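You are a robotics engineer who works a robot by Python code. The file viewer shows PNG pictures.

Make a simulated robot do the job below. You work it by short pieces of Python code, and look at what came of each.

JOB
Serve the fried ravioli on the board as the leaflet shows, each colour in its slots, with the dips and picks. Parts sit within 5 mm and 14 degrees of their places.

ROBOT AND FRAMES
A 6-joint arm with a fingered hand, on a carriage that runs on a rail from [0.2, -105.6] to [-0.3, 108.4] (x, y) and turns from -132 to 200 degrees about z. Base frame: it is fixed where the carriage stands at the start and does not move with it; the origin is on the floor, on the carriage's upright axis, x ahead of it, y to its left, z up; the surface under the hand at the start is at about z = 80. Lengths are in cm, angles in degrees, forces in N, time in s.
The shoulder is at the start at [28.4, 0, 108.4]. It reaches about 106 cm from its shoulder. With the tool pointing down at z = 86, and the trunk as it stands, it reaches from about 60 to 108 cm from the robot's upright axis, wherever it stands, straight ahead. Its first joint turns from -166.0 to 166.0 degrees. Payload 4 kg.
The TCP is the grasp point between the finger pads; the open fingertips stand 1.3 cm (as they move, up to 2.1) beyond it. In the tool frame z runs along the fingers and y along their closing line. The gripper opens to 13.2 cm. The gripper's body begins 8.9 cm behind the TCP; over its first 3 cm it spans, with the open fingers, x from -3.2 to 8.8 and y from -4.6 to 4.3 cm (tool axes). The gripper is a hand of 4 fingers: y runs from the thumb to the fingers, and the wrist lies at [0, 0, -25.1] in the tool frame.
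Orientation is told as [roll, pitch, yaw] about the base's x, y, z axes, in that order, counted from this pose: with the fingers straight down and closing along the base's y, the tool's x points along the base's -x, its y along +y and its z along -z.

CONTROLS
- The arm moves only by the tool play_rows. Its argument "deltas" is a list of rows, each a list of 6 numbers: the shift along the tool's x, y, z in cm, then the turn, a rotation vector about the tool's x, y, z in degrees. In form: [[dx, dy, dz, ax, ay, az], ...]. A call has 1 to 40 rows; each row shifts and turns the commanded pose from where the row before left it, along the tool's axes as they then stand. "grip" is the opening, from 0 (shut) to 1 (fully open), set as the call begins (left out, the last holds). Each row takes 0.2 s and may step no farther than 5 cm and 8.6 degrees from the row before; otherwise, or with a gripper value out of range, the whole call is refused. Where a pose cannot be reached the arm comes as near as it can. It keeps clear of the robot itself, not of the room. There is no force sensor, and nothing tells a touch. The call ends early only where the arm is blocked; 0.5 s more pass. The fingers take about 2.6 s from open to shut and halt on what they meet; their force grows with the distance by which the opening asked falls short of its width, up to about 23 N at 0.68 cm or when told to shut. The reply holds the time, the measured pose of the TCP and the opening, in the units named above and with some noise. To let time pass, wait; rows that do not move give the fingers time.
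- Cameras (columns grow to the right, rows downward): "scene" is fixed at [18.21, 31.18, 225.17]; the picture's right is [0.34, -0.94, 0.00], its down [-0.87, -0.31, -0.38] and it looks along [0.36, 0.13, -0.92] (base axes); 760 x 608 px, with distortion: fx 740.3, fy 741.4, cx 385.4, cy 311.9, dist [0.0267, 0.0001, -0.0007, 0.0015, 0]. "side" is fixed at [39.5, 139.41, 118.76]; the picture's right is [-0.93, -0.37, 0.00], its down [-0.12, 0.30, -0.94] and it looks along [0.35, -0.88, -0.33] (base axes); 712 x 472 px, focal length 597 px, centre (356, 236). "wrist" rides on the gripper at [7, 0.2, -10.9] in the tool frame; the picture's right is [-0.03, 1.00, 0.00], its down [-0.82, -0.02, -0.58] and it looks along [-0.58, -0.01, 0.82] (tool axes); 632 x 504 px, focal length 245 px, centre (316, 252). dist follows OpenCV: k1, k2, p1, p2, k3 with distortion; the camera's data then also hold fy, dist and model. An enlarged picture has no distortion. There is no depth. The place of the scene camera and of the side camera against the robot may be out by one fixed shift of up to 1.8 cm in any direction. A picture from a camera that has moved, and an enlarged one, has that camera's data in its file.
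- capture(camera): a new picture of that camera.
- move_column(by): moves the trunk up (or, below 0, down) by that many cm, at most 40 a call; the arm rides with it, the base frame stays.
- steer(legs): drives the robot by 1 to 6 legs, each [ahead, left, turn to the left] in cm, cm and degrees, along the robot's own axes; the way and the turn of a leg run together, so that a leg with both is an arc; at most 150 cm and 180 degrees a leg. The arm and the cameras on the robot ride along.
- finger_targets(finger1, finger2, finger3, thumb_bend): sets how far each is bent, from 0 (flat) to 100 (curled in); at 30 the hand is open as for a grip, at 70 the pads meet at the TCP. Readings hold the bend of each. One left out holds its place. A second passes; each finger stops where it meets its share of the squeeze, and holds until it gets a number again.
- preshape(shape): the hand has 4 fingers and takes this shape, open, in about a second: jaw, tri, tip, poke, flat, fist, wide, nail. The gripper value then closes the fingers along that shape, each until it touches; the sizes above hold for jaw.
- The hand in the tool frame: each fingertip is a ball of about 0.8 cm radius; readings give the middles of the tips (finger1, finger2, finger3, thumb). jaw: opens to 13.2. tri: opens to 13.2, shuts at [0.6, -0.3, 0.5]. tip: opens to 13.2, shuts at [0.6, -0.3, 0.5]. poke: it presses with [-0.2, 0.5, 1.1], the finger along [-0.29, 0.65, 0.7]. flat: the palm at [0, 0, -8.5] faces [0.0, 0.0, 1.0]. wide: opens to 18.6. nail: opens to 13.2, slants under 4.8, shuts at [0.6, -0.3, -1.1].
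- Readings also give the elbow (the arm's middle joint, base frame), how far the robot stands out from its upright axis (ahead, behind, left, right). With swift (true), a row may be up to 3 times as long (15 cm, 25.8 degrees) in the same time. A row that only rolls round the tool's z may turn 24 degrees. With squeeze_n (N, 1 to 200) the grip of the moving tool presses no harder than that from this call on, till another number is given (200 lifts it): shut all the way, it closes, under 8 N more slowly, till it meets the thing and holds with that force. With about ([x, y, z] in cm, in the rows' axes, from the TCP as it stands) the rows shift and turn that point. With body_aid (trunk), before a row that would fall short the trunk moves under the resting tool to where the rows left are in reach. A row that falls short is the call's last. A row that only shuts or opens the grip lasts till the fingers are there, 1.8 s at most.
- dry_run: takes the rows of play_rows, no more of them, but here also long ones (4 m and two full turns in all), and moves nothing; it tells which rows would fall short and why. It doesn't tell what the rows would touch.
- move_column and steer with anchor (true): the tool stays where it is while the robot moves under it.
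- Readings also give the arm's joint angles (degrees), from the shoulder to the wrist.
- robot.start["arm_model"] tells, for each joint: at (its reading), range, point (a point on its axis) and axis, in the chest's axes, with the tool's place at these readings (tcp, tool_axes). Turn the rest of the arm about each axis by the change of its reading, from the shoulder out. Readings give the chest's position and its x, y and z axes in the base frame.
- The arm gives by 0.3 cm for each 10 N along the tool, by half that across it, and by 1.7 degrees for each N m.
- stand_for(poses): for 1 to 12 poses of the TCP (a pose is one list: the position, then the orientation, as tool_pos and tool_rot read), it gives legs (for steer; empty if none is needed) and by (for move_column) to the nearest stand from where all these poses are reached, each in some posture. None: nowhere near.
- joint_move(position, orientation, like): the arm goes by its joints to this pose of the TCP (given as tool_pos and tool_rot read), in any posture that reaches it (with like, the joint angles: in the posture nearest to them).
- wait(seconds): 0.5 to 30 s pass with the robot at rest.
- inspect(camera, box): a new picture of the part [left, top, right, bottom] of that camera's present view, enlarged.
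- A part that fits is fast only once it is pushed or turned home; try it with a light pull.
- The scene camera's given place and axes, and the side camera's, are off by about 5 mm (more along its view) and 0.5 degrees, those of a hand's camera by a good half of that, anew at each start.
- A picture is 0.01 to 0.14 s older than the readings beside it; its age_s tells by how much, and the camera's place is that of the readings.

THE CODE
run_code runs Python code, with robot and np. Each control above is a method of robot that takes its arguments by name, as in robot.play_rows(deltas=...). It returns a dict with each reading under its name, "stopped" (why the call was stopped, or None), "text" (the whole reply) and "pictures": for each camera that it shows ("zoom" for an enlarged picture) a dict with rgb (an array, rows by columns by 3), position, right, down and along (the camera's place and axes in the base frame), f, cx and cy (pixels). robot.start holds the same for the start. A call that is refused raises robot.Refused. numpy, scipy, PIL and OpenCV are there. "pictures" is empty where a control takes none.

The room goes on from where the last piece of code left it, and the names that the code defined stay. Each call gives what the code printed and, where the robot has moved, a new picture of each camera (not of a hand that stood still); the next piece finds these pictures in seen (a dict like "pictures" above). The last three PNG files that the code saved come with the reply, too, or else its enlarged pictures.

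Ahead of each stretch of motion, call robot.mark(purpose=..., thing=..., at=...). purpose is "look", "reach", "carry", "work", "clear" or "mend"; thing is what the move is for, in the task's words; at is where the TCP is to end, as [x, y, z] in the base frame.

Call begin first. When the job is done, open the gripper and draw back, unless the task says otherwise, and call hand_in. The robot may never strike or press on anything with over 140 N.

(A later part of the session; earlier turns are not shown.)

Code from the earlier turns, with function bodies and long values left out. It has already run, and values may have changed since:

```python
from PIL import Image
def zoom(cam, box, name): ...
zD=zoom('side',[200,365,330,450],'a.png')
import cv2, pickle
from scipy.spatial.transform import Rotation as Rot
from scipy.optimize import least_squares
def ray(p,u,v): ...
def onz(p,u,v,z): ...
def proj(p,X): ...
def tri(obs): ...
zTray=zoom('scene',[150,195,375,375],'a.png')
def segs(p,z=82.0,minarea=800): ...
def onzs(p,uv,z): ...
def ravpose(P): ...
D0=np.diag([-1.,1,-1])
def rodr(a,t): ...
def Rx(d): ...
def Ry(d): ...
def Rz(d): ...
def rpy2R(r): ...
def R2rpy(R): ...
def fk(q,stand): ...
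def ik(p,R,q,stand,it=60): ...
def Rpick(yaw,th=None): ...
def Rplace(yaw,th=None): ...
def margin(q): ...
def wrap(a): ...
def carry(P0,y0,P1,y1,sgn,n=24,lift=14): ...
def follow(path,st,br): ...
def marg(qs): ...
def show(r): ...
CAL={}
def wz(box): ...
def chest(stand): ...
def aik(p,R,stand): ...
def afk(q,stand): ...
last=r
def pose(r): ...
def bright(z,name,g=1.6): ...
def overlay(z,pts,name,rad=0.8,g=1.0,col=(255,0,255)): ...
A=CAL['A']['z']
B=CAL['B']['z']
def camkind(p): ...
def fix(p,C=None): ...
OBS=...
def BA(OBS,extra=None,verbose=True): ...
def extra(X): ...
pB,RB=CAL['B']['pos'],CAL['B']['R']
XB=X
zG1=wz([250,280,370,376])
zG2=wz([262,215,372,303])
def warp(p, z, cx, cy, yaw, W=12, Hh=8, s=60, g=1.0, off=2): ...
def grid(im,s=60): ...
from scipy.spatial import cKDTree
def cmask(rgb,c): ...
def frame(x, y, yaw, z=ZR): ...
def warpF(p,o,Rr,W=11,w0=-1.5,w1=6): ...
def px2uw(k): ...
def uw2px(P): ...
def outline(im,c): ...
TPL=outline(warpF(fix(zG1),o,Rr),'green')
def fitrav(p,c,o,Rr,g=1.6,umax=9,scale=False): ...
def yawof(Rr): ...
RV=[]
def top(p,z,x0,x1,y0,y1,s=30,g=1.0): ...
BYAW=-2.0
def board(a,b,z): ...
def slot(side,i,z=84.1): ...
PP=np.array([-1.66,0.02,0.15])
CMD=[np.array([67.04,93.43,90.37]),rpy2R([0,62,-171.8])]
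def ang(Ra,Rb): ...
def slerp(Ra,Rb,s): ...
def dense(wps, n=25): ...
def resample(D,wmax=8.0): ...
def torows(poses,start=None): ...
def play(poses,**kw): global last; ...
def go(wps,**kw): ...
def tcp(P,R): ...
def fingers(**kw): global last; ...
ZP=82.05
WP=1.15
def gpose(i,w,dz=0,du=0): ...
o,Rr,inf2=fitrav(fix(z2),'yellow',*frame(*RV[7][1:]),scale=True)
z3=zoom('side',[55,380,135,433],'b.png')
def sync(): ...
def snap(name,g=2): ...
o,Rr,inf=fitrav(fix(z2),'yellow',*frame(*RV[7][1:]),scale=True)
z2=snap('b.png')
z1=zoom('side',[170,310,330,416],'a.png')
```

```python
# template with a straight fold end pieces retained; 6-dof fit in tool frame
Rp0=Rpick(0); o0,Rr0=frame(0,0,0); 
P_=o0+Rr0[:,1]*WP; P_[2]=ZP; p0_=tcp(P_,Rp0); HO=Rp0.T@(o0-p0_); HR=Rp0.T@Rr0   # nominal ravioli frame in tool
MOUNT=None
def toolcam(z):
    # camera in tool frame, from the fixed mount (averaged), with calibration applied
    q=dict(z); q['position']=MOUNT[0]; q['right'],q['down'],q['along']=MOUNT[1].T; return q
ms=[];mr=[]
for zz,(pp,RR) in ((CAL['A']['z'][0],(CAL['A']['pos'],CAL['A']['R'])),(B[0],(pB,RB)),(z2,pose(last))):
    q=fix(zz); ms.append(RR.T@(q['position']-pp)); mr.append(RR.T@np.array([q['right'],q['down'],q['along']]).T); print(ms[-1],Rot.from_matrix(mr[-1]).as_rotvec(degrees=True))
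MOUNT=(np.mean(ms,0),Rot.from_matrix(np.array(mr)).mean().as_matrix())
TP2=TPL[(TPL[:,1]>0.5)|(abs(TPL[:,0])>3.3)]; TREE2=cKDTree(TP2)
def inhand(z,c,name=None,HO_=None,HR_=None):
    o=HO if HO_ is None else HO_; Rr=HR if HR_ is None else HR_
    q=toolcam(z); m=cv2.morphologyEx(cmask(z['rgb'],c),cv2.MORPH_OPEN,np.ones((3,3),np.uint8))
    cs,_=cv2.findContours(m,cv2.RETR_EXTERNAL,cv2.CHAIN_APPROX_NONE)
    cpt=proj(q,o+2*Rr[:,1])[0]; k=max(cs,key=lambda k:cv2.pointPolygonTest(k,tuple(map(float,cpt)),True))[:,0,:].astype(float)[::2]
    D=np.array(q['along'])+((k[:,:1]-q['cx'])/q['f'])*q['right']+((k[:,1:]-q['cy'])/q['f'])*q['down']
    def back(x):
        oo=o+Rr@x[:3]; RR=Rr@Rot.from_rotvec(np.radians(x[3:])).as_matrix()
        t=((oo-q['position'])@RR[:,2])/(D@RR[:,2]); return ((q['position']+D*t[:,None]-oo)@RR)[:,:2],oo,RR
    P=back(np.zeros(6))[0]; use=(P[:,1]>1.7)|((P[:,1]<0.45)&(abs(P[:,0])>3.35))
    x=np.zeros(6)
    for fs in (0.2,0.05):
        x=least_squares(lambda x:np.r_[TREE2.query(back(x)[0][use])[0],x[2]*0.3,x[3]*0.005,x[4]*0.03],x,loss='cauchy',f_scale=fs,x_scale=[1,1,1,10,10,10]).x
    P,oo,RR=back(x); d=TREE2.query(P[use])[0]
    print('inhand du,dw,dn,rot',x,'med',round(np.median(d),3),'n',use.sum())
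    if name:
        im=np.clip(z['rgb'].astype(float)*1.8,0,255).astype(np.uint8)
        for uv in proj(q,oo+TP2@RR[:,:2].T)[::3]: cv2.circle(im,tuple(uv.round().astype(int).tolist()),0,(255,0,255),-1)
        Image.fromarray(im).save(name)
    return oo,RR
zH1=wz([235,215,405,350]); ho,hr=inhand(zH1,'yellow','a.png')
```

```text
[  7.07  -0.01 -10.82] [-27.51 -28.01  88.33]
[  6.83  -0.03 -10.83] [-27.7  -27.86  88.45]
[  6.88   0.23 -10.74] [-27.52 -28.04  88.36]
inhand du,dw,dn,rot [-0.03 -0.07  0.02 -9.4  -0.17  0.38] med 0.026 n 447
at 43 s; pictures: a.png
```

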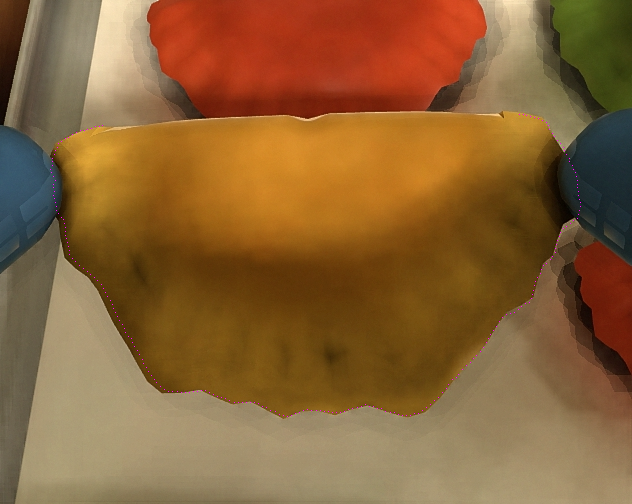

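```python
def chest(stand): return np.array(last['chest position'],float)
ST=(40.3,-1.1,20)
# hand spheres (tool frame)
HS=[(-1.7,s*4.8,0.15,1.0) for s in(1,-1)]+[(-1.7,s*6.1,-2.1,1.1) for s in(1,-1)]+[(-1.7,s*5.9,-5.5,1.2) for s in(1,-1)]
HS+=[(1.9,s*10.4,-1.9,1.0) for s in(1,-1)]+[(1.9,s*9.2,-3.9,1.1) for s in(1,-1)]+[(1.9,s*6.7,-6.3,1.2) for s in(1,-1)]
HS+=[(a*2.5,s*3.5,-9.8,1.2) for s in(1,-1) for a in(1,-1)]+[(7.5,0.2,-11.5,1.7),(-4,0,-11.5,1.2),(-4,0,-14,1.2),(0,0,-18,4.2),(0,0,-25.1,7)]
HS=np.array(HS)
def ground(X):
    h=np.full(len(X),80.7)
    h=np.where((X[:,0]>58)&(X[:,0]<90)&(X[:,1]>56)&(X[:,1]<102),82.8,h)
    h=np.where((X[:,0]>56)&(X[:,0]<84)&(X[:,1]>15)&(X[:,1]<52),86.3,h)
    h=np.where(X[:,0]<52,0,h); h=np.where(X[:,0]>94,110,h)
    return h
def clear(poses): return np.array([((HS[:,:3]@R.T+p)[:,2]-HS[:,3]-ground(HS[:,:3]@R.T+p)).min() for p,R in poses])
def sm(t): t=np.clip(t,0,1); return t*t*(3-2*t)
def tiltroll(R):
    z=R[:,2]; yaw=np.degrees(np.arctan2(z[1],z[0])); th=np.degrees(np.arccos(-z[2]))
    M=(Rz(yaw)@Ry(-th)).T@R@D0.T; return yaw,th,np.degrees(np.arctan2(M[1,0],M[0,0]))
def arc(pa,Ra,pb,Rb,peak=97.5,n=200,v=4.2,v0=1.2,v1=1.5,t0=0.06,t1=0.97,bump=6):
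    # flowing path of the pinch point, rolling between tray side (-180) and board side (0)
    Pa=pa+Ra@PP; Pb=pb+Rb@PP; A_=np.array(tiltroll(Ra)); B_=np.array(tiltroll(Rb))
    for E in (A_,B_):
        if E[2]>90: E[2]-=360
    out=[]; c1=(peak*8-Pa[2]-Pb[2])/6
    for t in np.linspace(0,1,n):
        s=sm((t-t0)/(t1-t0)); P=Pa+(Pb-Pa)*s
        P[2]=(1-t)**3*Pa[2]+3*t*(1-t)*c1+t**3*Pb[2]
        E=A_+(B_-A_)*s; E[1]+=bump*np.sin(np.pi*s)
        R=Rz(E[0])@Ry(-E[1])@Rz(E[2])@D0
        vv=min(v,v0+0.6*np.linalg.norm(P-Pa),v1+0.6*np.linalg.norm(P-Pb))
        out.append((P-R@PP,R,vv))
    return out
def joints(poses,q=None):
    q=np.array(last['joint angles']) if q is None else q; Q=[]
    for p,R in poses:
        c=[q+wrap(x-q) for x in aik(p,R,ST)]; q=min(c,key=lambda x:np.abs(x-q).sum()); Q.append(q)
    return np.array(Q)
def placepose(sl,zbase,ho,hr,thmax=35,da=0,db=0):
    Rr=Rz(BYAW)@np.array([[0,0,-1],[-1,0,0],[0,1,0.]])   # u->-y, w->up, n->-x
    R=Rr@hr.T; th=tiltroll(R)[1]
    if th>thmax: R=Rz(BYAW)@Ry(th-thmax)@Rz(-BYAW)@R
    S=slot(*sl,zbase)+Rz(BYAW)@np.array([da,db,0])
    return S-R@(ho+hr[:,1]*0.4)+np.array([0,0,0.4]),R
pb,Rb=placepose(('L',2),84.1+3,ho,hr); print(pb,tiltroll(Rb))
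ps=resample(arc(CMD[0],CMD[1],pb,Rb,v0=2.5,t0=0)); Q=joints(ps); print(len(ps),clear(ps).round(1)); print(Q[::2].round()); print(np.abs(np.diff(Q,axis=0)).max(0))
for i,sl in [(5,('L',6)),(6,('R',3)),(4,('R',5)),(11,('L',1)),(9,('R',2)),(2,('R',1)),(8,('R',6))]:
    pa,Ra=gpose(i,WP); pb_,Rb_=placepose(sl,87.1,HO,HR); ps_=resample(arc(pa,Ra,pb_,Rb_)); Q=joints(ps_,aik(pa,Ra,ST)[1])
    print(i,sl,len(ps_),clear(ps_)[2:].min().round(1),Q.min(0).round(),Q.max(0).round(),np.abs(np.diff(Q,axis=0)).max().round())
```

```text
[73.68 42.27 87.47] (np.float64(-1.2760326024476378), np.float64(35.00025088606693), np.float64(-0.6635145342930797))
24 [6.9 8.3 8.9 9.2 9.4 9.3 8.7 8.  7.4 7.  6.6 6.4 6.3 6.4 6.5 8.9 3.6 4.  4.3 4.6 4.7 4.2 2.5 0.6]
[[-56.  74.   0.  79.  67. -46.  57.]
 [-53.  68.   0.  88.  62. -46.  45.]
 [-50.  64.   0.  95.  57. -46.  33.]
 [-47.  61.   0. 101.  52. -46.  21.]
 [-43.  59.   0. 107.  47. -46.   9.]
 [-39.  57.   0. 111.  42. -46.  -5.]
 [-34.  56.   0. 115.  36. -45. -18.]
 [-29.  55.   0. 118.  30. -43. -32.]
 [-23.  54.   0. 120.  24. -40. -47.]
 [-17.  54.   0. 120.  18. -37. -62.]
 [-10.  55.   0. 119.  12. -32. -77.]
 [ -5.  59.   0. 115.   6. -30. -90.]]
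[3.22 3.51 0.   5.13 3.26 2.12 7.57]
5 ('L', 6) 27 1.0 [-32.  50.   0.  96.   6. -55. -87.] [ -7.  77.   0. 137.  37. -40.  85.] 7.0
6 ('R', 3) 26 1.0 [-38.  51.   0.  88. -27. -50. -83.] [ 21.  78.   0. 126.  39. -21.  81.] 8.0
4 ('R', 5) 26 1.0 [-44.  50.   0.  97. -23. -57. -92.] [ 25.  77.   0. 136.  44. -30.  85.] 8.0
11 ('L', 1) 26 1.0 [-34.  54.   0.  78.   9. -43. -95.] [ -4.  81.   0. 110.  35. -15.  77.] 8.0
9 ('R', 2) 27 1.0 [-62.  51.   0.  72. -32. -52. -77.] [ 20.  83.   0. 128.  77. -17.  62.] 8.0
2 ('R', 1) 26 1.0 [-51.  53.   0.  57. -40. -42. -69.] [ 19.  88.   0. 117.  66. -13.  53.] 10.0
8 ('R', 6) 26 1.0 [-38.  50.   0. 115. -22. -70. -95.] [ 27.  76.   0. 143.  33. -34.  97.] 9.0
at 43 s; pictures: none, as the robot has not moved
```

```python
robot.mark(purpose="carry",thing="yellow ravioli",at=placepose(('L',2),83.6,ho,hr)[0].tolist())
pb,Rb=placepose(('L',2),84.1+2.2,ho,hr)
play(resample(arc(CMD[0],CMD[1],pb,Rb,v0=2.5,t0=0))); print(last['fingertips'])
def drawslots(z,name,ho=None,hr=None,g=1.5,pr=None):
    q=fix(z); im=np.clip(z['rgb'].astype(float)*g,0,255).astype(np.uint8)
    for sd_ in 'LR':
        for i in range(1,7):
            S=slot(sd_,i); c=[S+Rz(BYAW)@np.array([a,b,0]) for a,b in((-1,-4.37),(-1,4.37),(1,4.37),(1,-4.37))]
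            if min((np.array(c)-q['position'])@q['along'])>1: cv2.polylines(im,[(proj(q,c)*8).round().astype(np.int32)],True,(0,255,255),1,cv2.LINE_AA,3)
    if ho is not None:
        p,R=CMD
        for uv in proj(q,(ho+TP2@hr[:,:2].T)@R.T+p)[::6]: cv2.circle(im,tuple(uv.round().astype(int).tolist()),0,(255,0,255),-1)
    Image.fromarray(im).save(name)
zH2=wz([235,215,405,350]); ho2,hr2=inhand(zH2,'yellow')
zP1=wz([170,110,470,350]); drawslots(zP1,'a.png',ho,hr)
zP2=zoom('side',[320,190,420,256],'b.png'); drawslots(zP2,'b.png',ho,hr)
zP3=zoom('scene',[370,270,490,366],'c.png'); drawslots(zP3,'c.png',ho,hr)
```

```text
t 48.0 rows 24 pos [73.81 42.24 86.56] err [ 0.13 -0.03 -0.11] [0.28 0.09 0.08] stop None q [-4.8, 62.8, 0.0, 113.5, 4.7, -31.2, -89.4]
[[1.72, 10.22, -1.32], [-1.8, 3.75, 0.46], [-1.83, -3.87, 0.51], [1.77, -10.08, -1.41]]
inhand du,dw,dn,rot [  0.87   3.39   8.28 -30.38  61.37 -17.56] med 0.122 n 421
at 48 s; pictures: scene, wrist, side, a.png, b.png, c.png
```

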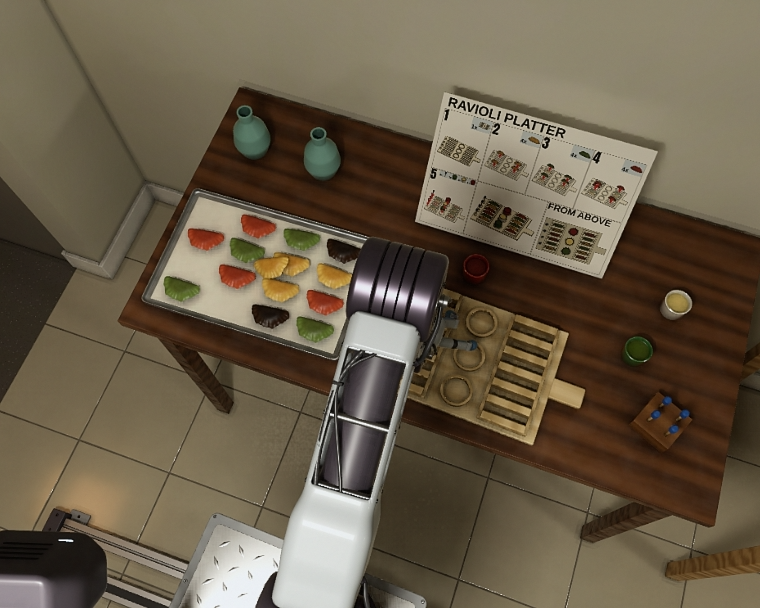

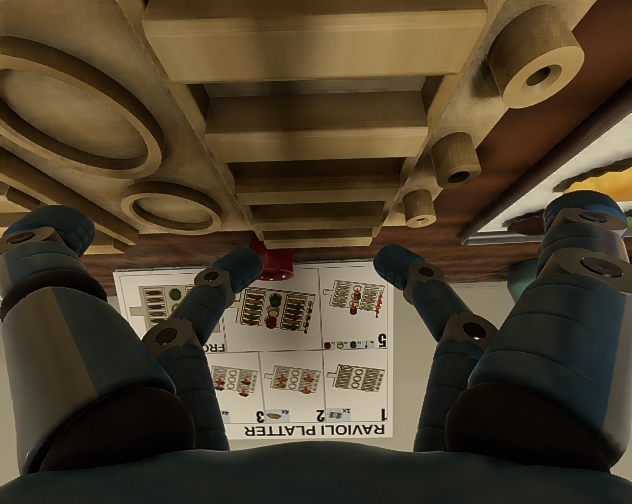

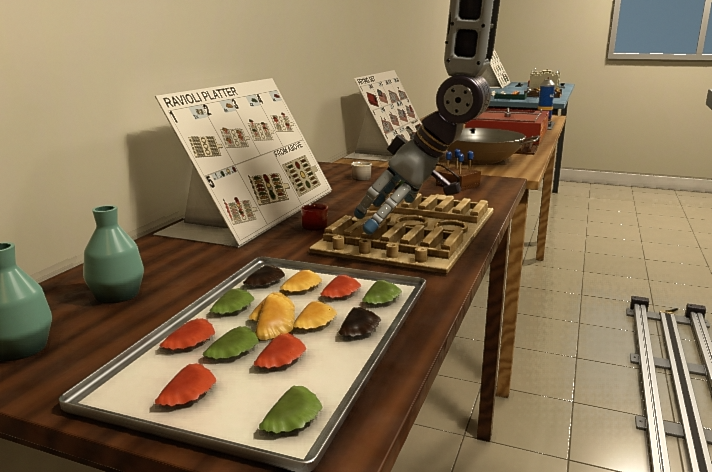

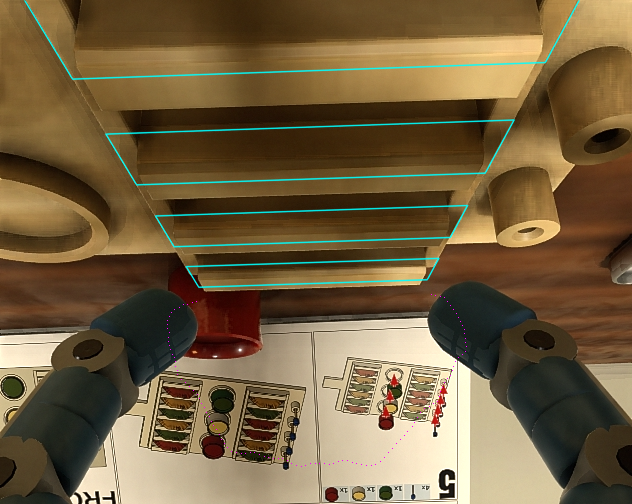

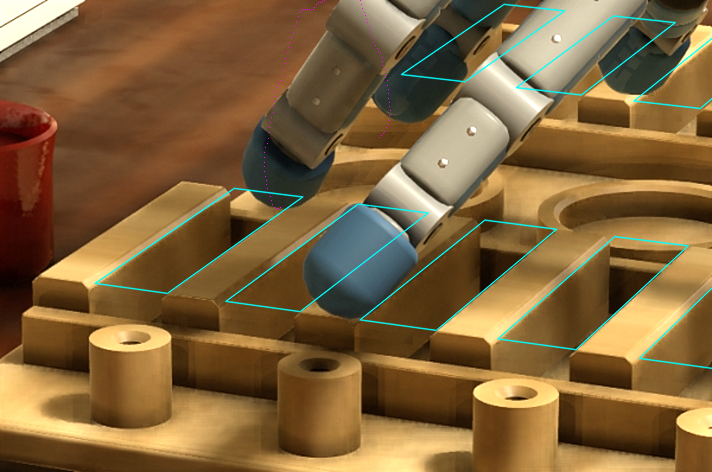

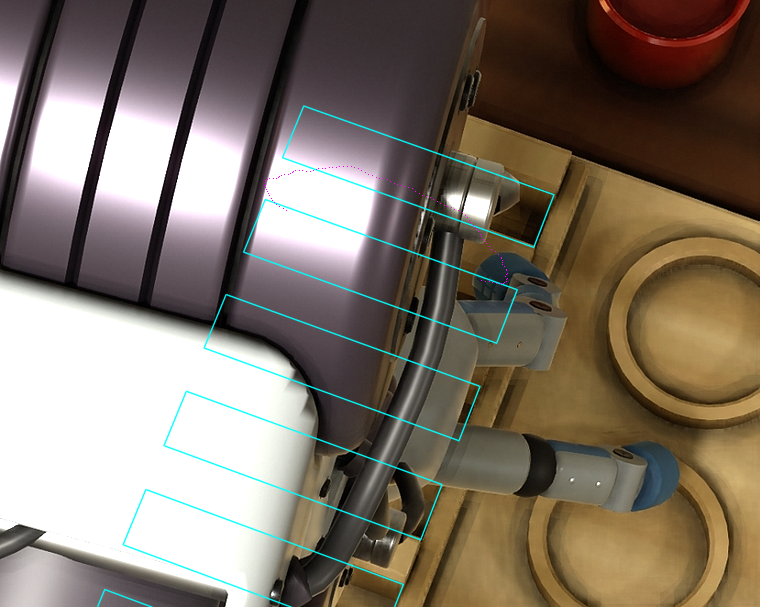

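```python
CAL['C']=dict(pos=CMD[0].copy(),R=CMD[1].copy(),read=pose(last),z=[wz(b) for b in ([390,0,632,240],[130,0,470,270],[0,30,260,240])])
zT4=zoom('scene',[215,215,340,315],'a.png')
zS5=zoom('side',[215,270,345,356],'b.png')
zTray2=robot.inspect(camera='scene',box=[150,195,375,375])['pictures']['zoom']
print(tri([(fix(zG1),50,230),(fix(zD),420,377)]),tri([(fix(zG1),122,386),(fix(zD),566,345)]),tri([(fix(zG1),44,150),(fix(zD),338,358)]),tri([(fix(zG1),57,108),(fix(zD),325,335)]))
zF1=wz([190,230,280,302]); zF2=wz([365,230,455,302])
Image.fromarray(np.clip(np.hstack([zF1['rgb'],zF2['rgb']]).astype(float)*3,0,255).astype(np.uint8)).save('c.png')
```

```text
(array([63.82, 97.87, 81.66]), [0.04, 0.04]) (array([61.78, 96.31, 81.8 ]), [0.01, 0.01]) (array([65.08, 98.22, 81.92]), [0.18, 0.18]) (array([65.56, 98.05, 82.18]), [0.05, 0.05])
at 48 s; pictures: a.png, b.png, c.png
```

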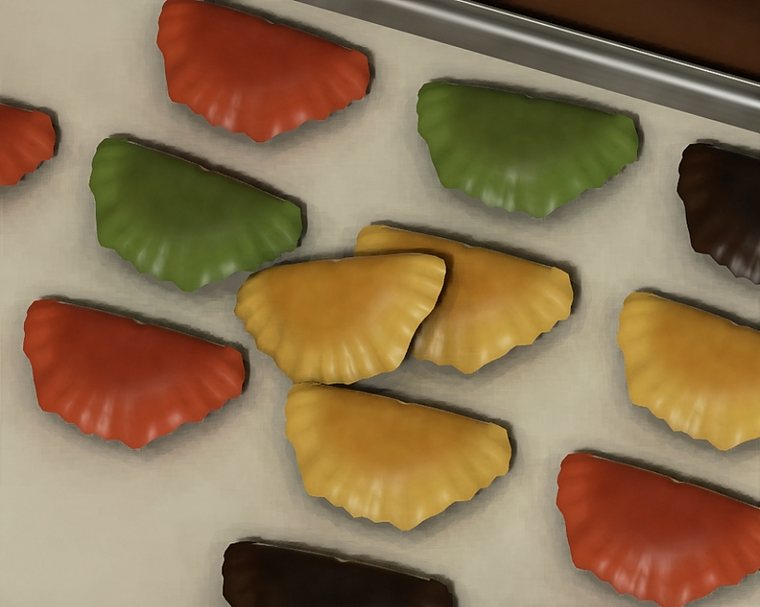

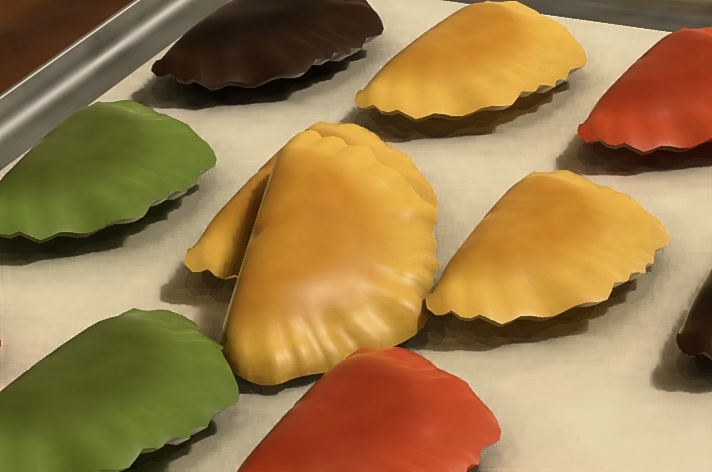

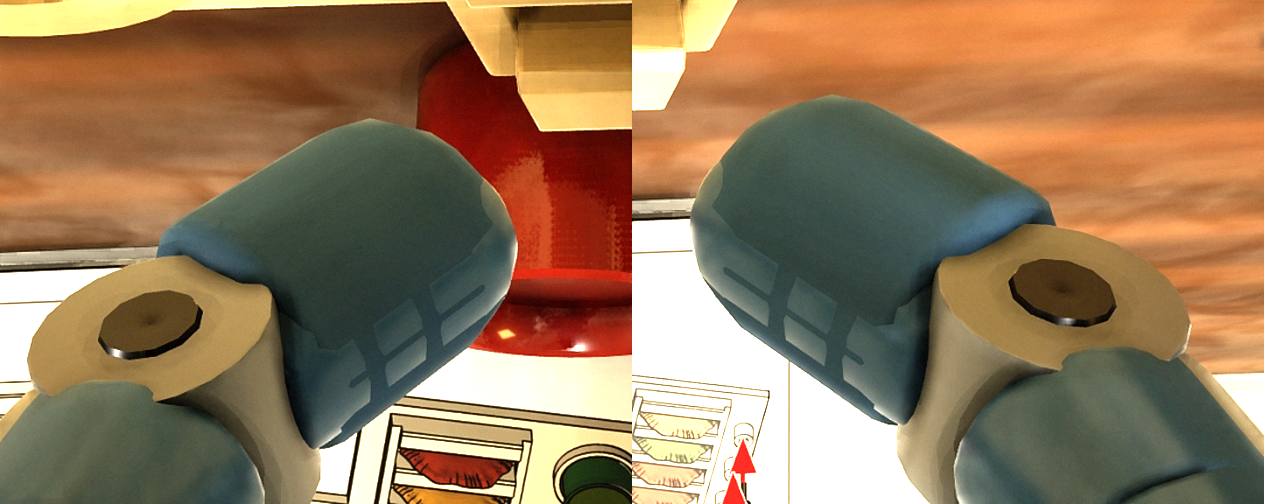

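```python
h=cv2.approxPolyDP(cv2.convexHull(TPL.astype(np.float32)),0.02,True)[:,0,:]; print(h)
Cz=CAL['C']['z']
Image.fromarray(np.clip(Cz[0]['rgb']*1.6,0,255).astype(np.uint8)).save('a.png')
Image.fromarray(np.clip(Cz[1]['rgb']*1.6,0,255).astype(np.uint8)).save('b.png')
for n in ('h2','h3','h4'): print(n,proj(fix(Cz[0]),XB[n]))
q=fix(Cz[0]); print(CMD[1].T@(q['position']-CMD[0]),MOUNT[0])
zS6=zoom('side',[240,283,310,346],'c.png')
```

```text
[[ 4.12  0.52]
 [ 4.14  0.74]
 [ 4.08  1.18]
 [ 3.78  2.1 ]
 [ 2.44  4.02]
 [ 2.24  4.18]
 [ 0.52  4.58]
 [-1.34  4.6 ]
 [-1.52  4.54]
 [-3.24  2.98]
 [-4.06  1.76]
 [-4.14  1.56]
 [-4.12  1.1 ]
 [-4.08  0.92]
 [-3.76  0.22]
 [-3.7   0.16]
 [-3.38  0.06]
 [ 3.34  0.04]
 [ 3.76  0.14]
 [ 4.02  0.28]]
h2 [[433.62 198.55]]
h3 [[265.75 388.87]]
h4 [[187.81 475.99]]
[  7.17   0.04 -10.62] [  6.93   0.06 -10.8 ]
at 48 s; pictures: a.png, b.png, c.png
```

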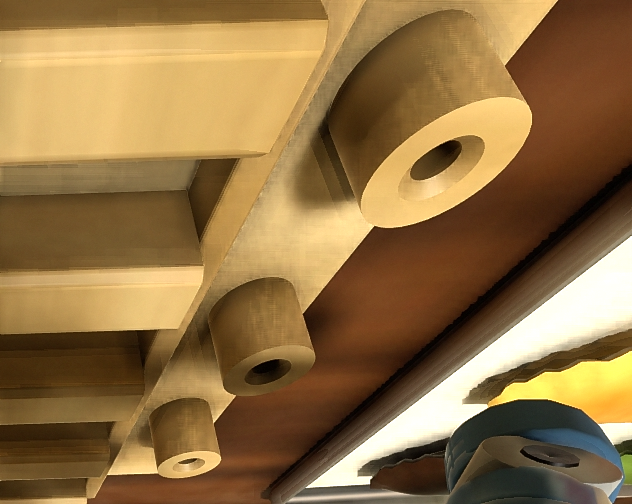

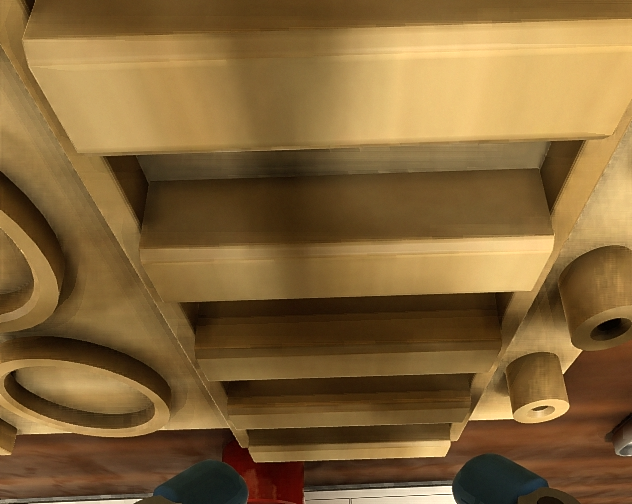

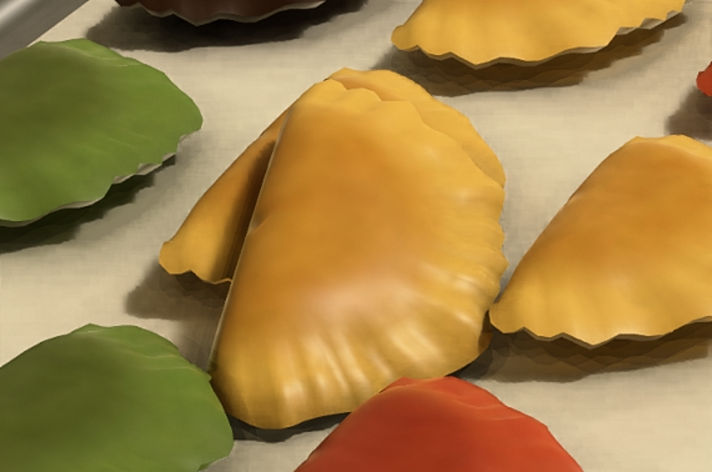

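```python
M0=np.array([6.97,0.2,-10.86])
def fused(z,pc,Rc,w=0.65):
    q=dict(z); q['position']=(1-w)*np.array(z['position'])+w*(pc+Rc@M0); return q
pBc,RBc=np.array([67.04,93.43,90.37]),rpy2R([0,62,-171.8])
posA=np.array(A[0]['position']); posB=np.array(B[0]['position'])
def refuse(p):
    pos=np.array(p['position'])
    if np.linalg.norm(pos-posA)<0.01: return fused(p,CAL['A']['pos'],CAL['A']['R'],0.5)
    if np.linalg.norm(pos-posB)<0.01: return fused(p,pBc,RBc)
    return p
OBS2={n:[(refuse(p),u,v) for p,u,v in o] for n,o in OBS.items()}
Cf=[fused(z,CAL['C']['pos'],CAL['C']['R']) for z in Cz]
OBS2['h2'].append((Cf[0],441.5,167.5)); OBS2['h3'].append((Cf[0],268,371)); OBS2['h4'].append((Cf[0],189,465))
def extra2(X):
    o=extra(X)
    T={n:RBc.T@(X[n]-pBc) for n in X if n[:3] in('cap','tip')}
    o+=[(T['tip3'][0]+1.8)/0.1,(T['tipT'][0]-1.8)/0.1,(T['cap2m'][1]+T['cap3m'][1])/0.15]
    return o
C2,X2=BA(OBS2,extra2)
for n in X2:
    if n[:3] in('cap','tip'): print(n,RBc.T@(X2[n]-pBc))
```

```text
{'scene': array([-0.13, -0.04,  0.6 , -0.08, -0.09,  0.19]), 'side': array([-0.07,  0.88,  0.37, -0.06, -0.01,  0.15]), 'wrist': array([-0.11,  0.04,  0.46, -0.06,  0.12,  0.06])} sd [0.51 0.43 0.33 0.16 0.18 0.12 0.22 0.18 0.35 0.12 0.13 0.14 0.08 0.09 0.11 0.12 0.1  0.12]
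pFL [ 86.37 100.2   80.69] [0.16 0.1  0.12] [ 0.4 -0.6 -0.2  0.6]
pNL [60.48 99.36 80.68] [0.1  0.1  0.12] [-0.6 -0.   0.3 -0. ]
pNR [61.75 58.48 80.67] [0.09 0.09 0.11] [-1.  -0.2 -0.6 -0.3 -0.2 -0.5]
pFR [87.69 59.34 80.68] [0.14 0.09 0.12] [-0.   0.1 -0.   0.1]
h1 [63.18 50.07 83.61] [0.09 0.09 0.1 ] [ 0.3  0.1  0.5 -0.5  0.4  0.2]
h2 [68.16 49.91 83.61] [0.09 0.07 0.1 ] [ 0.6 -0.2  0.1 -0.4  0.8  0.3 -0.2  0.2]
h3 [73.18 49.74 83.61] [0.1  0.07 0.1 ] [ 0.  -0.   0.3 -0.8  0.7  0.5  0.1  0.3]
h4 [78.18 49.56 83.61] [0.11 0.07 0.1 ] [-0.   0.6 -0.  -0.1  0.2 -0.1  0.1 -0.4]
bNL [58.44 51.83 81.37] [0.1  0.09 0.12] [-0.3 -0.2 -0.6 -0.9  0.2 -0.7]
bNR [57.14 15.13 81.4 ] [0.13 0.14 0.13] [ 0.2 -0.5  0.3  1.  -1.4 -0. ]
bFL [83.08 50.96 81.39] [0.12 0.09 0.12] [-0.6 -0.1 -0.5 -0.4  0.1  0.2]
hN [67.15  8.37 81.39] [0.15 0.15 0.13] [-0.1  0.1 -0.2  0.1]
hF [71.27  8.11 81.39] [0.16 0.15 0.13] [0.5 0.1 0.4 0.7]
Y4c1 [68.13 92.43 81.36] [0.14 0.08 0.3 ] [ 0.  -0.2 -0.1  0.3]
Y4c2 [68.05 96.17 81.64] [0.13 0.1  0.15] [ 1.5  0.7 -3.9  2.  -1.6 -0.3]
Gc1 [61.64 92.53 81.69] [0.1  0.08 0.3 ] [-0.4  0.5  1.2 -0.8]
Gc2 [62.03 96.29 81.51] [0.11 0.08 0.14] [ 0.4 -0.7 -1.7  2.3 -0.1 -0.1]
capT [ 63.71 102.47  94.59] [0.12 0.09 0.09] [-0.2  0.2  1.   0.2 -0.3 -0. ]
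cap3d [64.17 99.27 90.4 ] [0.12 0.08 0.1 ] [ 0.2  0.1 -0.  -0.2]
cap3m [61.29 98.64 92.01] [0.11 0.08 0.1 ] [ 0.6  0.1 -0.1 -0.4]
cap1d [66.62 84.33 94.39] [0.11 0.06 0.11] [ 0.  -0.2  0.   0.1]
cap1m [64.09 86.2  95.66] [0.11 0.07 0.11] [-0.  0. -0. -0.]
cap2m [62.91 86.81 92.02] [0.11 0.05 0.13] [ 0.1 -0.1 -0.   0.1]
tipT [ 64.94 103.51  92.8 ] [0.15 0.12 0.11] [ 0.2  0.4  0.1 -0.1]
tip3 [65.81 98.88 88.55] [0.14 0.11 0.11] [-0.3 -0.2  1.4 -0.1 -1.2  0.6]
capT [ 2.78 -9.42 -3.75]
cap3d [-0.92 -6.19 -1.78]
cap3m [-0.87 -5.98 -5.14]
cap1d [ 2.74  8.95 -3.4 ]
cap1m [ 2.82  6.74 -5.97]
cap2m [-0.91  5.96 -5.21]
tipT [  1.84 -10.28  -1.71]
tip3 [-1.81 -5.57  0.47]
at 48 s; pictures: none, as the robot has not moved
```

```python
CORR=C2; XB=X2; ZR=81.55; ZP=81.65; WP=1.2; DY=-5.6; ZB=83.8
BC=np.array([69.93,32.03]); PP=np.array([-1.81,0.0,0.45])
def frame(x,y,yaw,z=None):
    return np.array([x,y,ZR if z is None else z]),Rz(yaw)@np.array([[0,-1,0],[1,0,0],[0,0,1.]])
Rm=Rot.from_matrix(np.array([RR.T@np.array([zz['right'],zz['down'],zz['along']]).T for zz,RR in((A[0],CAL['A']['R']),(B[0],RB),(Cz[0],CAL['C']['read'][1]))])).mean().as_matrix()
MOUNT=(M0+Rm@CORR['wrist'][:3],Rm@Rot.from_rotvec(np.radians(CORR['wrist'][3:])).as_matrix())
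def wcam(z): return fix(fused(z,CMD[0],CMD[1]))
def gpose(i,w,dz=0,du=0):
    o,Rr=frame(*RV[i][1:]); P=o+Rr[:,1]*w+Rr[:,0]*du; P[2]=ZP+dz; R=Rpick(RV[i][3]+DY); return tcp(P,R),R
def nominal():
    global HO,HR
    Rp0=Rpick(DY); o0,Rr0=frame(0,0,0); P_=o0+Rr0[:,1]*WP; P_[2]=ZP; HO=Rp0.T@(o0-tcp(P_,Rp0)); HR=Rp0.T@Rr0
nominal()
for i in (0,1,2,3,4,5,8,9,10,11):
    o,Rr,inf=fitrav(fix(zTray2),RV[i][0],*frame(RV[i][1]+0.2,RV[i][2],RV[i][3])); print(i,RV[i][0],o,round(yawof(Rr),1),round(inf['med'],3)); 
    if inf['med']<0.08: RV[i][1:]=[o[0],o[1],yawof(Rr)]
robot.mark(purpose="reach",thing="yellow ravioli",at=gpose(5,WP)[0].tolist())
fingers(finger2=44.6,finger3=44.6)
pa,Ra=gpose(5,3.6,0.9)
ps=resample(arc(CMD[0],CMD[1],pa,Ra,v0=2,v1=1.0,t0=0.03,t1=0.94)); Q=joints(ps); print(clear(ps).round(1),Q.min(0),Q.max(0))
play(ps,squeeze_n=5)
z2=wz([170,160,470,400]); o,Rr,inf=fitrav(wcam(z2),'yellow',*frame(*RV[5][1:])); print(o,yawof(Rr),inf['med'],RV[5])
Image.fromarray(inf['im']).save('a.png')
```

```text
0 red [73.42 64.37 81.55] -0.0 0.022
1 red [72.85 84.35 81.55] 2.3 0.021
2 red [78.87 94.54 81.55] 7.9 0.028
3 red [85.46 84.73 81.55] -1.2 0.025
4 yellow [73.22 74.45 81.55] 3.0 0.045
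5 yellow [79.64 64.64 81.55] -3.5 0.044
8 green [67.1  64.18 81.55] 1.8 0.014
9 green [66.26 94.15 81.55] -0.1 0.022
10 green [79.18 84.58 81.55] -3.7 0.02
11 green [85.8  74.74 81.55] 6.5 0.031
bend [2.0, 44.0, 44.0, 0.0] tips [[-1.8, 5.04, 0.49], [-1.77, -4.94, 0.53]] None
[ 2.4  4.1  4.5  4.5  4.4  4.1  3.8  3.5  3.3  3.1  6.7  8.7  6.8  7.   7.4  7.8  8.4  8.9  9.4  9.2  8.9  8.4  7.5  5.8  2.5  0.2 -1. ] [-35.51  53.66   0.    95.79   5.72 -56.67 -89.3 ] [ -4.71  78.11   0.   120.43  46.53 -29.86  84.97]
t 54.8 rows 27 pos [76.57 64.85 84.42] err [0.05 0.07 0.07] [ 0.02 -0.21  0.02] stop None q [-36.0, 77.9, 0.0, 96.0, 46.2, -56.7, 85.0]
[79.62 64.49 81.55] -3.0737850258168105 0.016101547555023674 ['yellow', np.float64(79.63776410242531), np.float64(64.6392051830965), np.float64(-3.5335701119516405)]
at 55 s; pictures: scene, wrist, side, a.png
```

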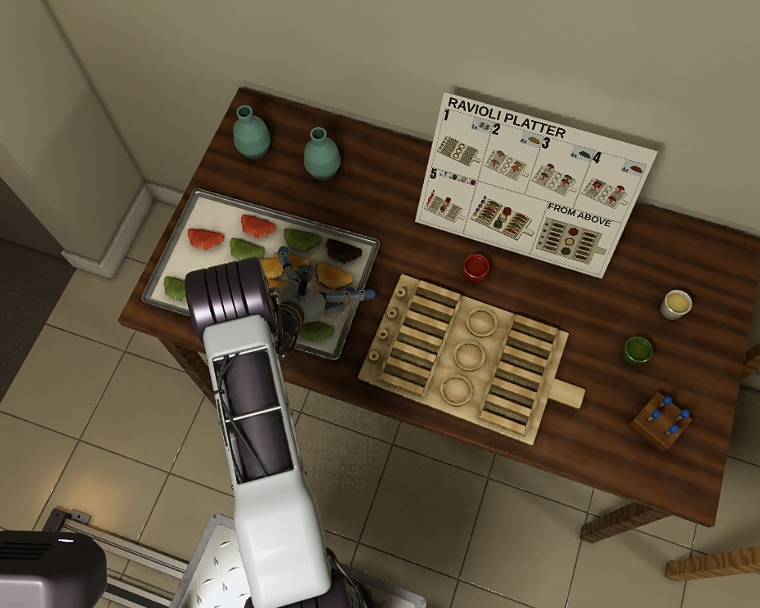

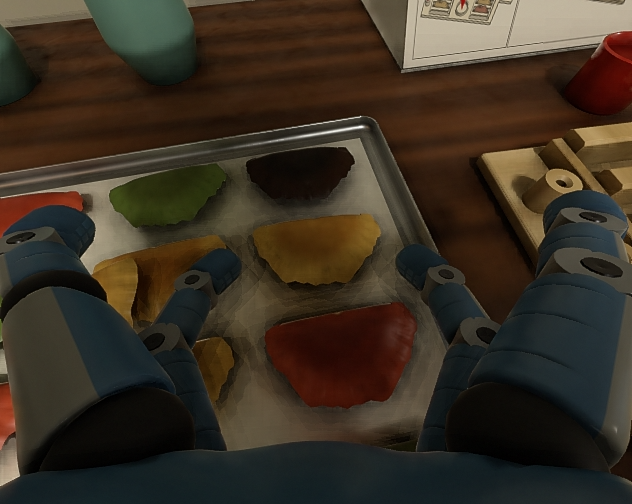

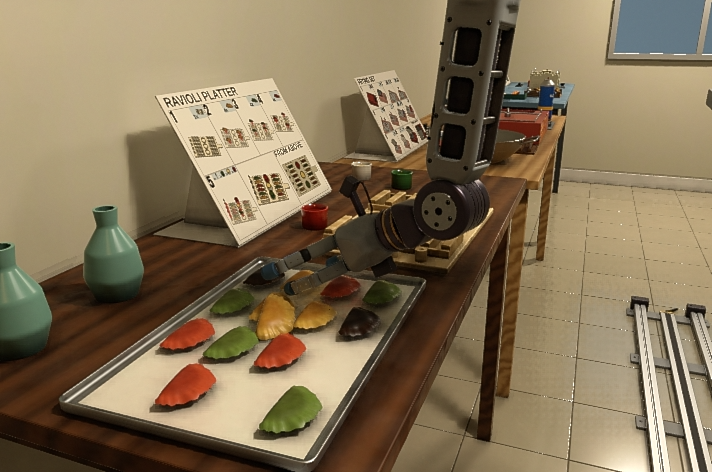

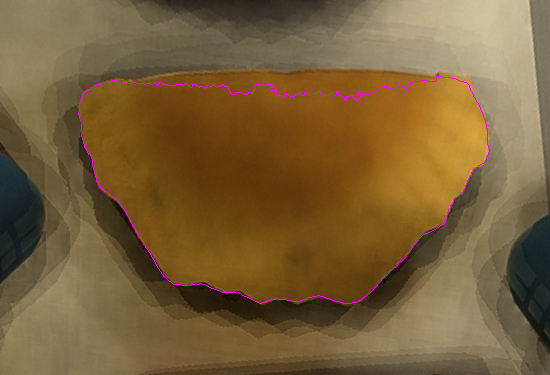

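```python
RV[5][1:]=[o[0],o[1],yawof(Rr)]
go([gpose(5,2.7,0.05)+(0.7,),gpose(5,WP,0)+(0.55,)])
HB=[235,215,405,350]
za=wz(HB); inhand(za,'yellow','a.png')
fingers(finger2=52,finger3=52)
zb=wz(HB); inhand(zb,'yellow','b.png')
robot.mark(purpose="carry",thing="yellow ravioli",at=slot('L',2,85).tolist())
go([(CMD[0]+[0,0,1.0],CMD[1],0.6),(CMD[0]+[0,0,3],CMD[1],1.2)]); print(last['fingertips'][1:3])
zc=wz(HB); inhand(zc,'yellow')
for k in range(2):
    r=robot.wait(seconds=1.5); print(r['time'],r['bend'],r['fingertips'][1:3]); zd=wz(HB); inhand(zd,'yellow','c.png')
```

```text
t 56.3 rows 5 pos [79.   64.51 83.33] err [ 0.1   0.03 -0.12] [-0.   -0.   -0.03] stop None q [-34.1, 79.8, 0.0, 91.7, 44.9, -54.8, 83.2]
inhand du,dw,dn,rot [-0.04 -0.04  0.08 -0.92  0.01  0.28] med 0.013 n 380
bend [2.0, 47.0, 47.0, 0.0] tips [[-1.82, 4.59, 0.6], [-1.79, -4.61, 0.54]] None
inhand du,dw,dn,rot [-0.12 -0.06  0.01 -1.66  0.14  0.28] med 0.014 n 378
t 58.5 rows 4 pos [78.85 64.57 86.31] err [-0.05  0.09 -0.14] [-0.   -0.    0.07] stop None q [-34.1, 75.9, 0.0, 95.1, 45.0, -54.5, 82.8]
[[-1.82, 4.59, 0.6], [-1.79, -4.61, 0.54]]
inhand du,dw,dn,rot [-0.13 -0.08  0.05 -5.59  1.31  0.05] med 0.016 n 412
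60.0 [2.0, 47.0, 47.0, 0.0] [[-1.82, 4.59, 0.6], [-1.79, -4.61, 0.54]]
inhand du,dw,dn,rot [-0.14 -0.08  0.06 -5.31  1.1   0.09] med 0.015 n 388
61.5 [2.0, 47.0, 47.0, 0.0] [[-1.82, 4.59, 0.6], [-1.79, -4.61, 0.54]]
inhand du,dw,dn,rot [-0.14 -0.08  0.05 -5.54  1.42 -0.12] med 0.014 n 395
at 62 s; pictures: scene, wrist, side, a.png, b.png, c.png
```

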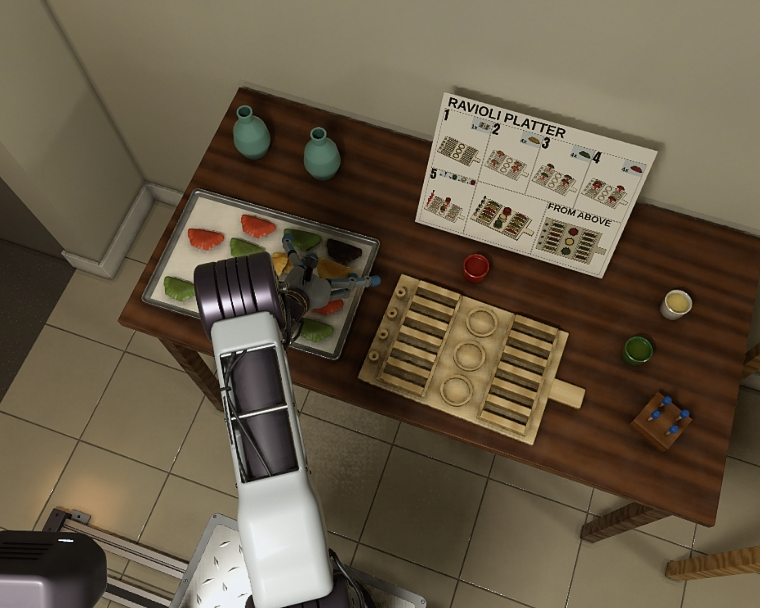

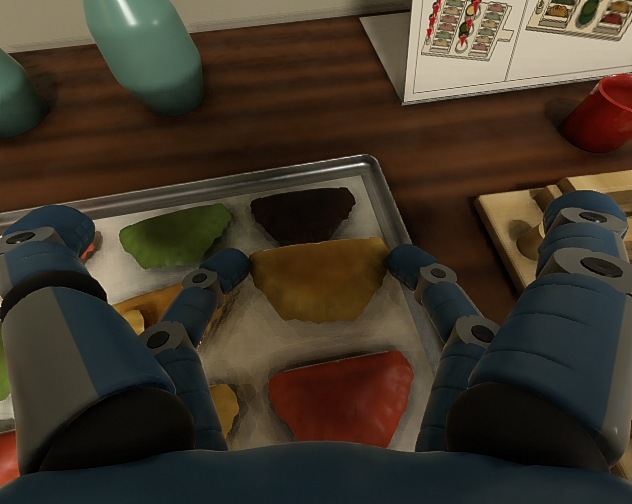

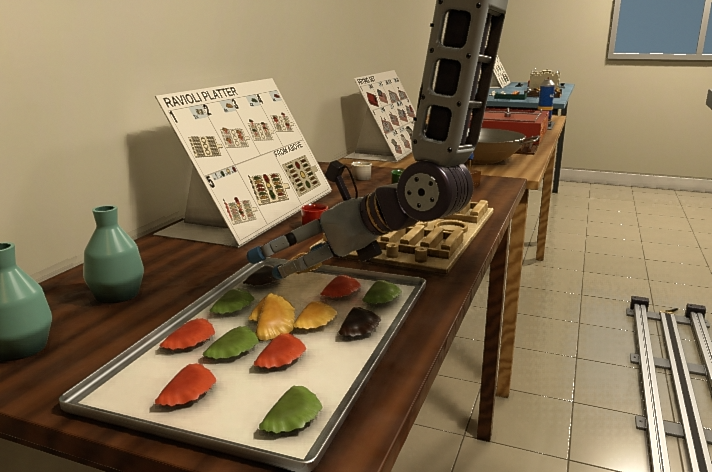

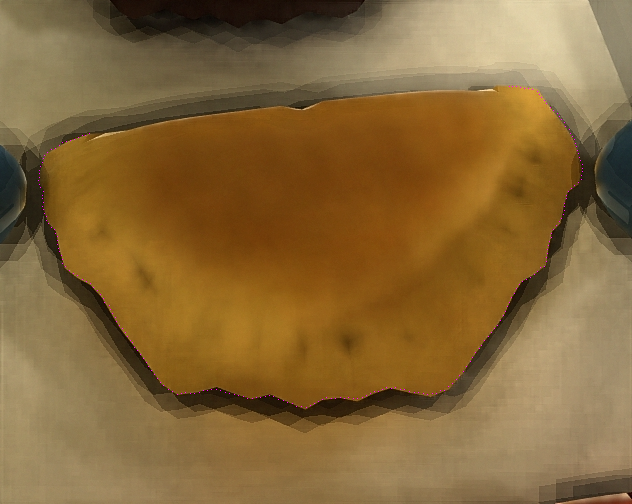

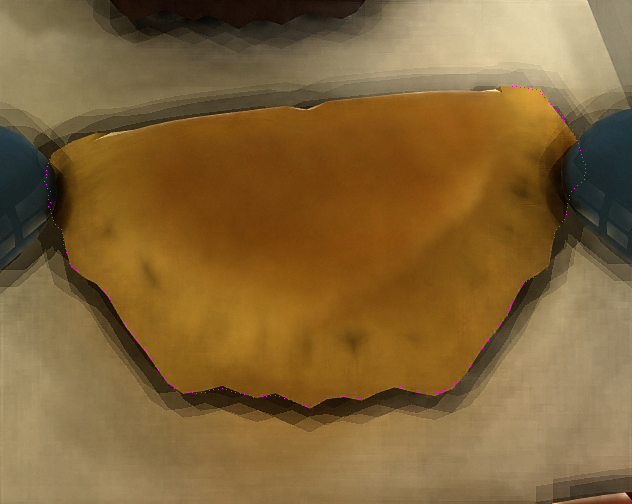

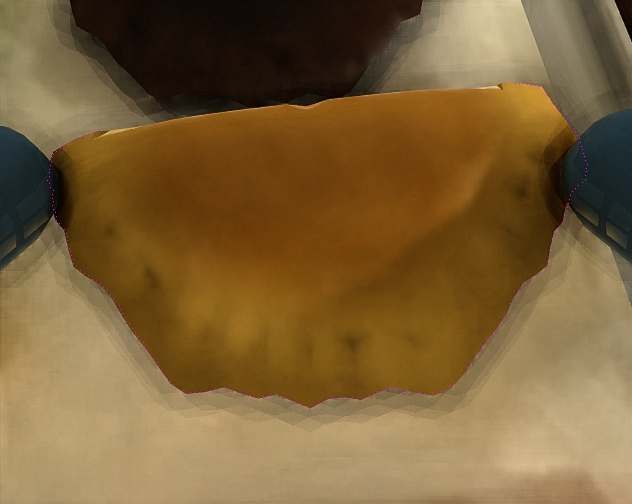

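```python
ho,hr=inhand(zd,'yellow')
def slot(side,i,z=None): return board(9-3.6*(i-1),10.5 if side=='L' else -10.5,ZB if z is None else z)
pb,Rb=placepose(('L',2),ZB+2.2,ho,hr); print(tiltroll(Rb))
ps=resample(arc(CMD[0],CMD[1],pb,Rb,v0=2.0,t0=0.02,peak=96.5),wmax=7); print(len(ps),clear(ps).round(1)); print([round(tiltroll(R)[2]) for p,R in ps])
play(ps[:10]); print(last['fingertips'][1:3]); zd=wz(HB); inhand(zd,'yellow','a.png')
```

```text
inhand du,dw,dn,rot [-0.14 -0.08  0.05 -5.54  1.42 -0.12] med 0.014 n 395
(np.float64(5.0664407237225095), np.float64(34.947189973449305), np.float64(-9.665602638332878))
28 [ 3.8  6.1  7.2  7.8  8.1  8.4  8.6  8.3  7.8  7.3  6.8  6.4  6.1  5.9  7.8  5.7  2.1  2.2  2.3  2.5  2.7  2.9  3.1  3.2  3.1  2.5  0.7 -1.2]
[-179, -172, -166, -159, -152, -146, -139, -132, -126, -119, -112, -106, -99, -93, -86, -80, -73, -67, -60, -54, -47, -41, -34, -28, -22, -15, -10, -10]
t 63.9 rows 10 pos [77.59 58.23 96.91] err [0.01 0.1  0.01] [ 0.24 -0.21  0.14] stop None q [-26.0, 58.7, 0.0, 113.4, 30.9, -50.3, 24.5]
[[-1.82, 4.59, 0.6], [-1.79, -4.61, 0.54]]
inhand du,dw,dn,rot [  0.8    2.22  13.64 -15.37 -69.28  23.21] med 0.001 n 1373
at 64 s; pictures: scene, wrist, side, a.png
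```

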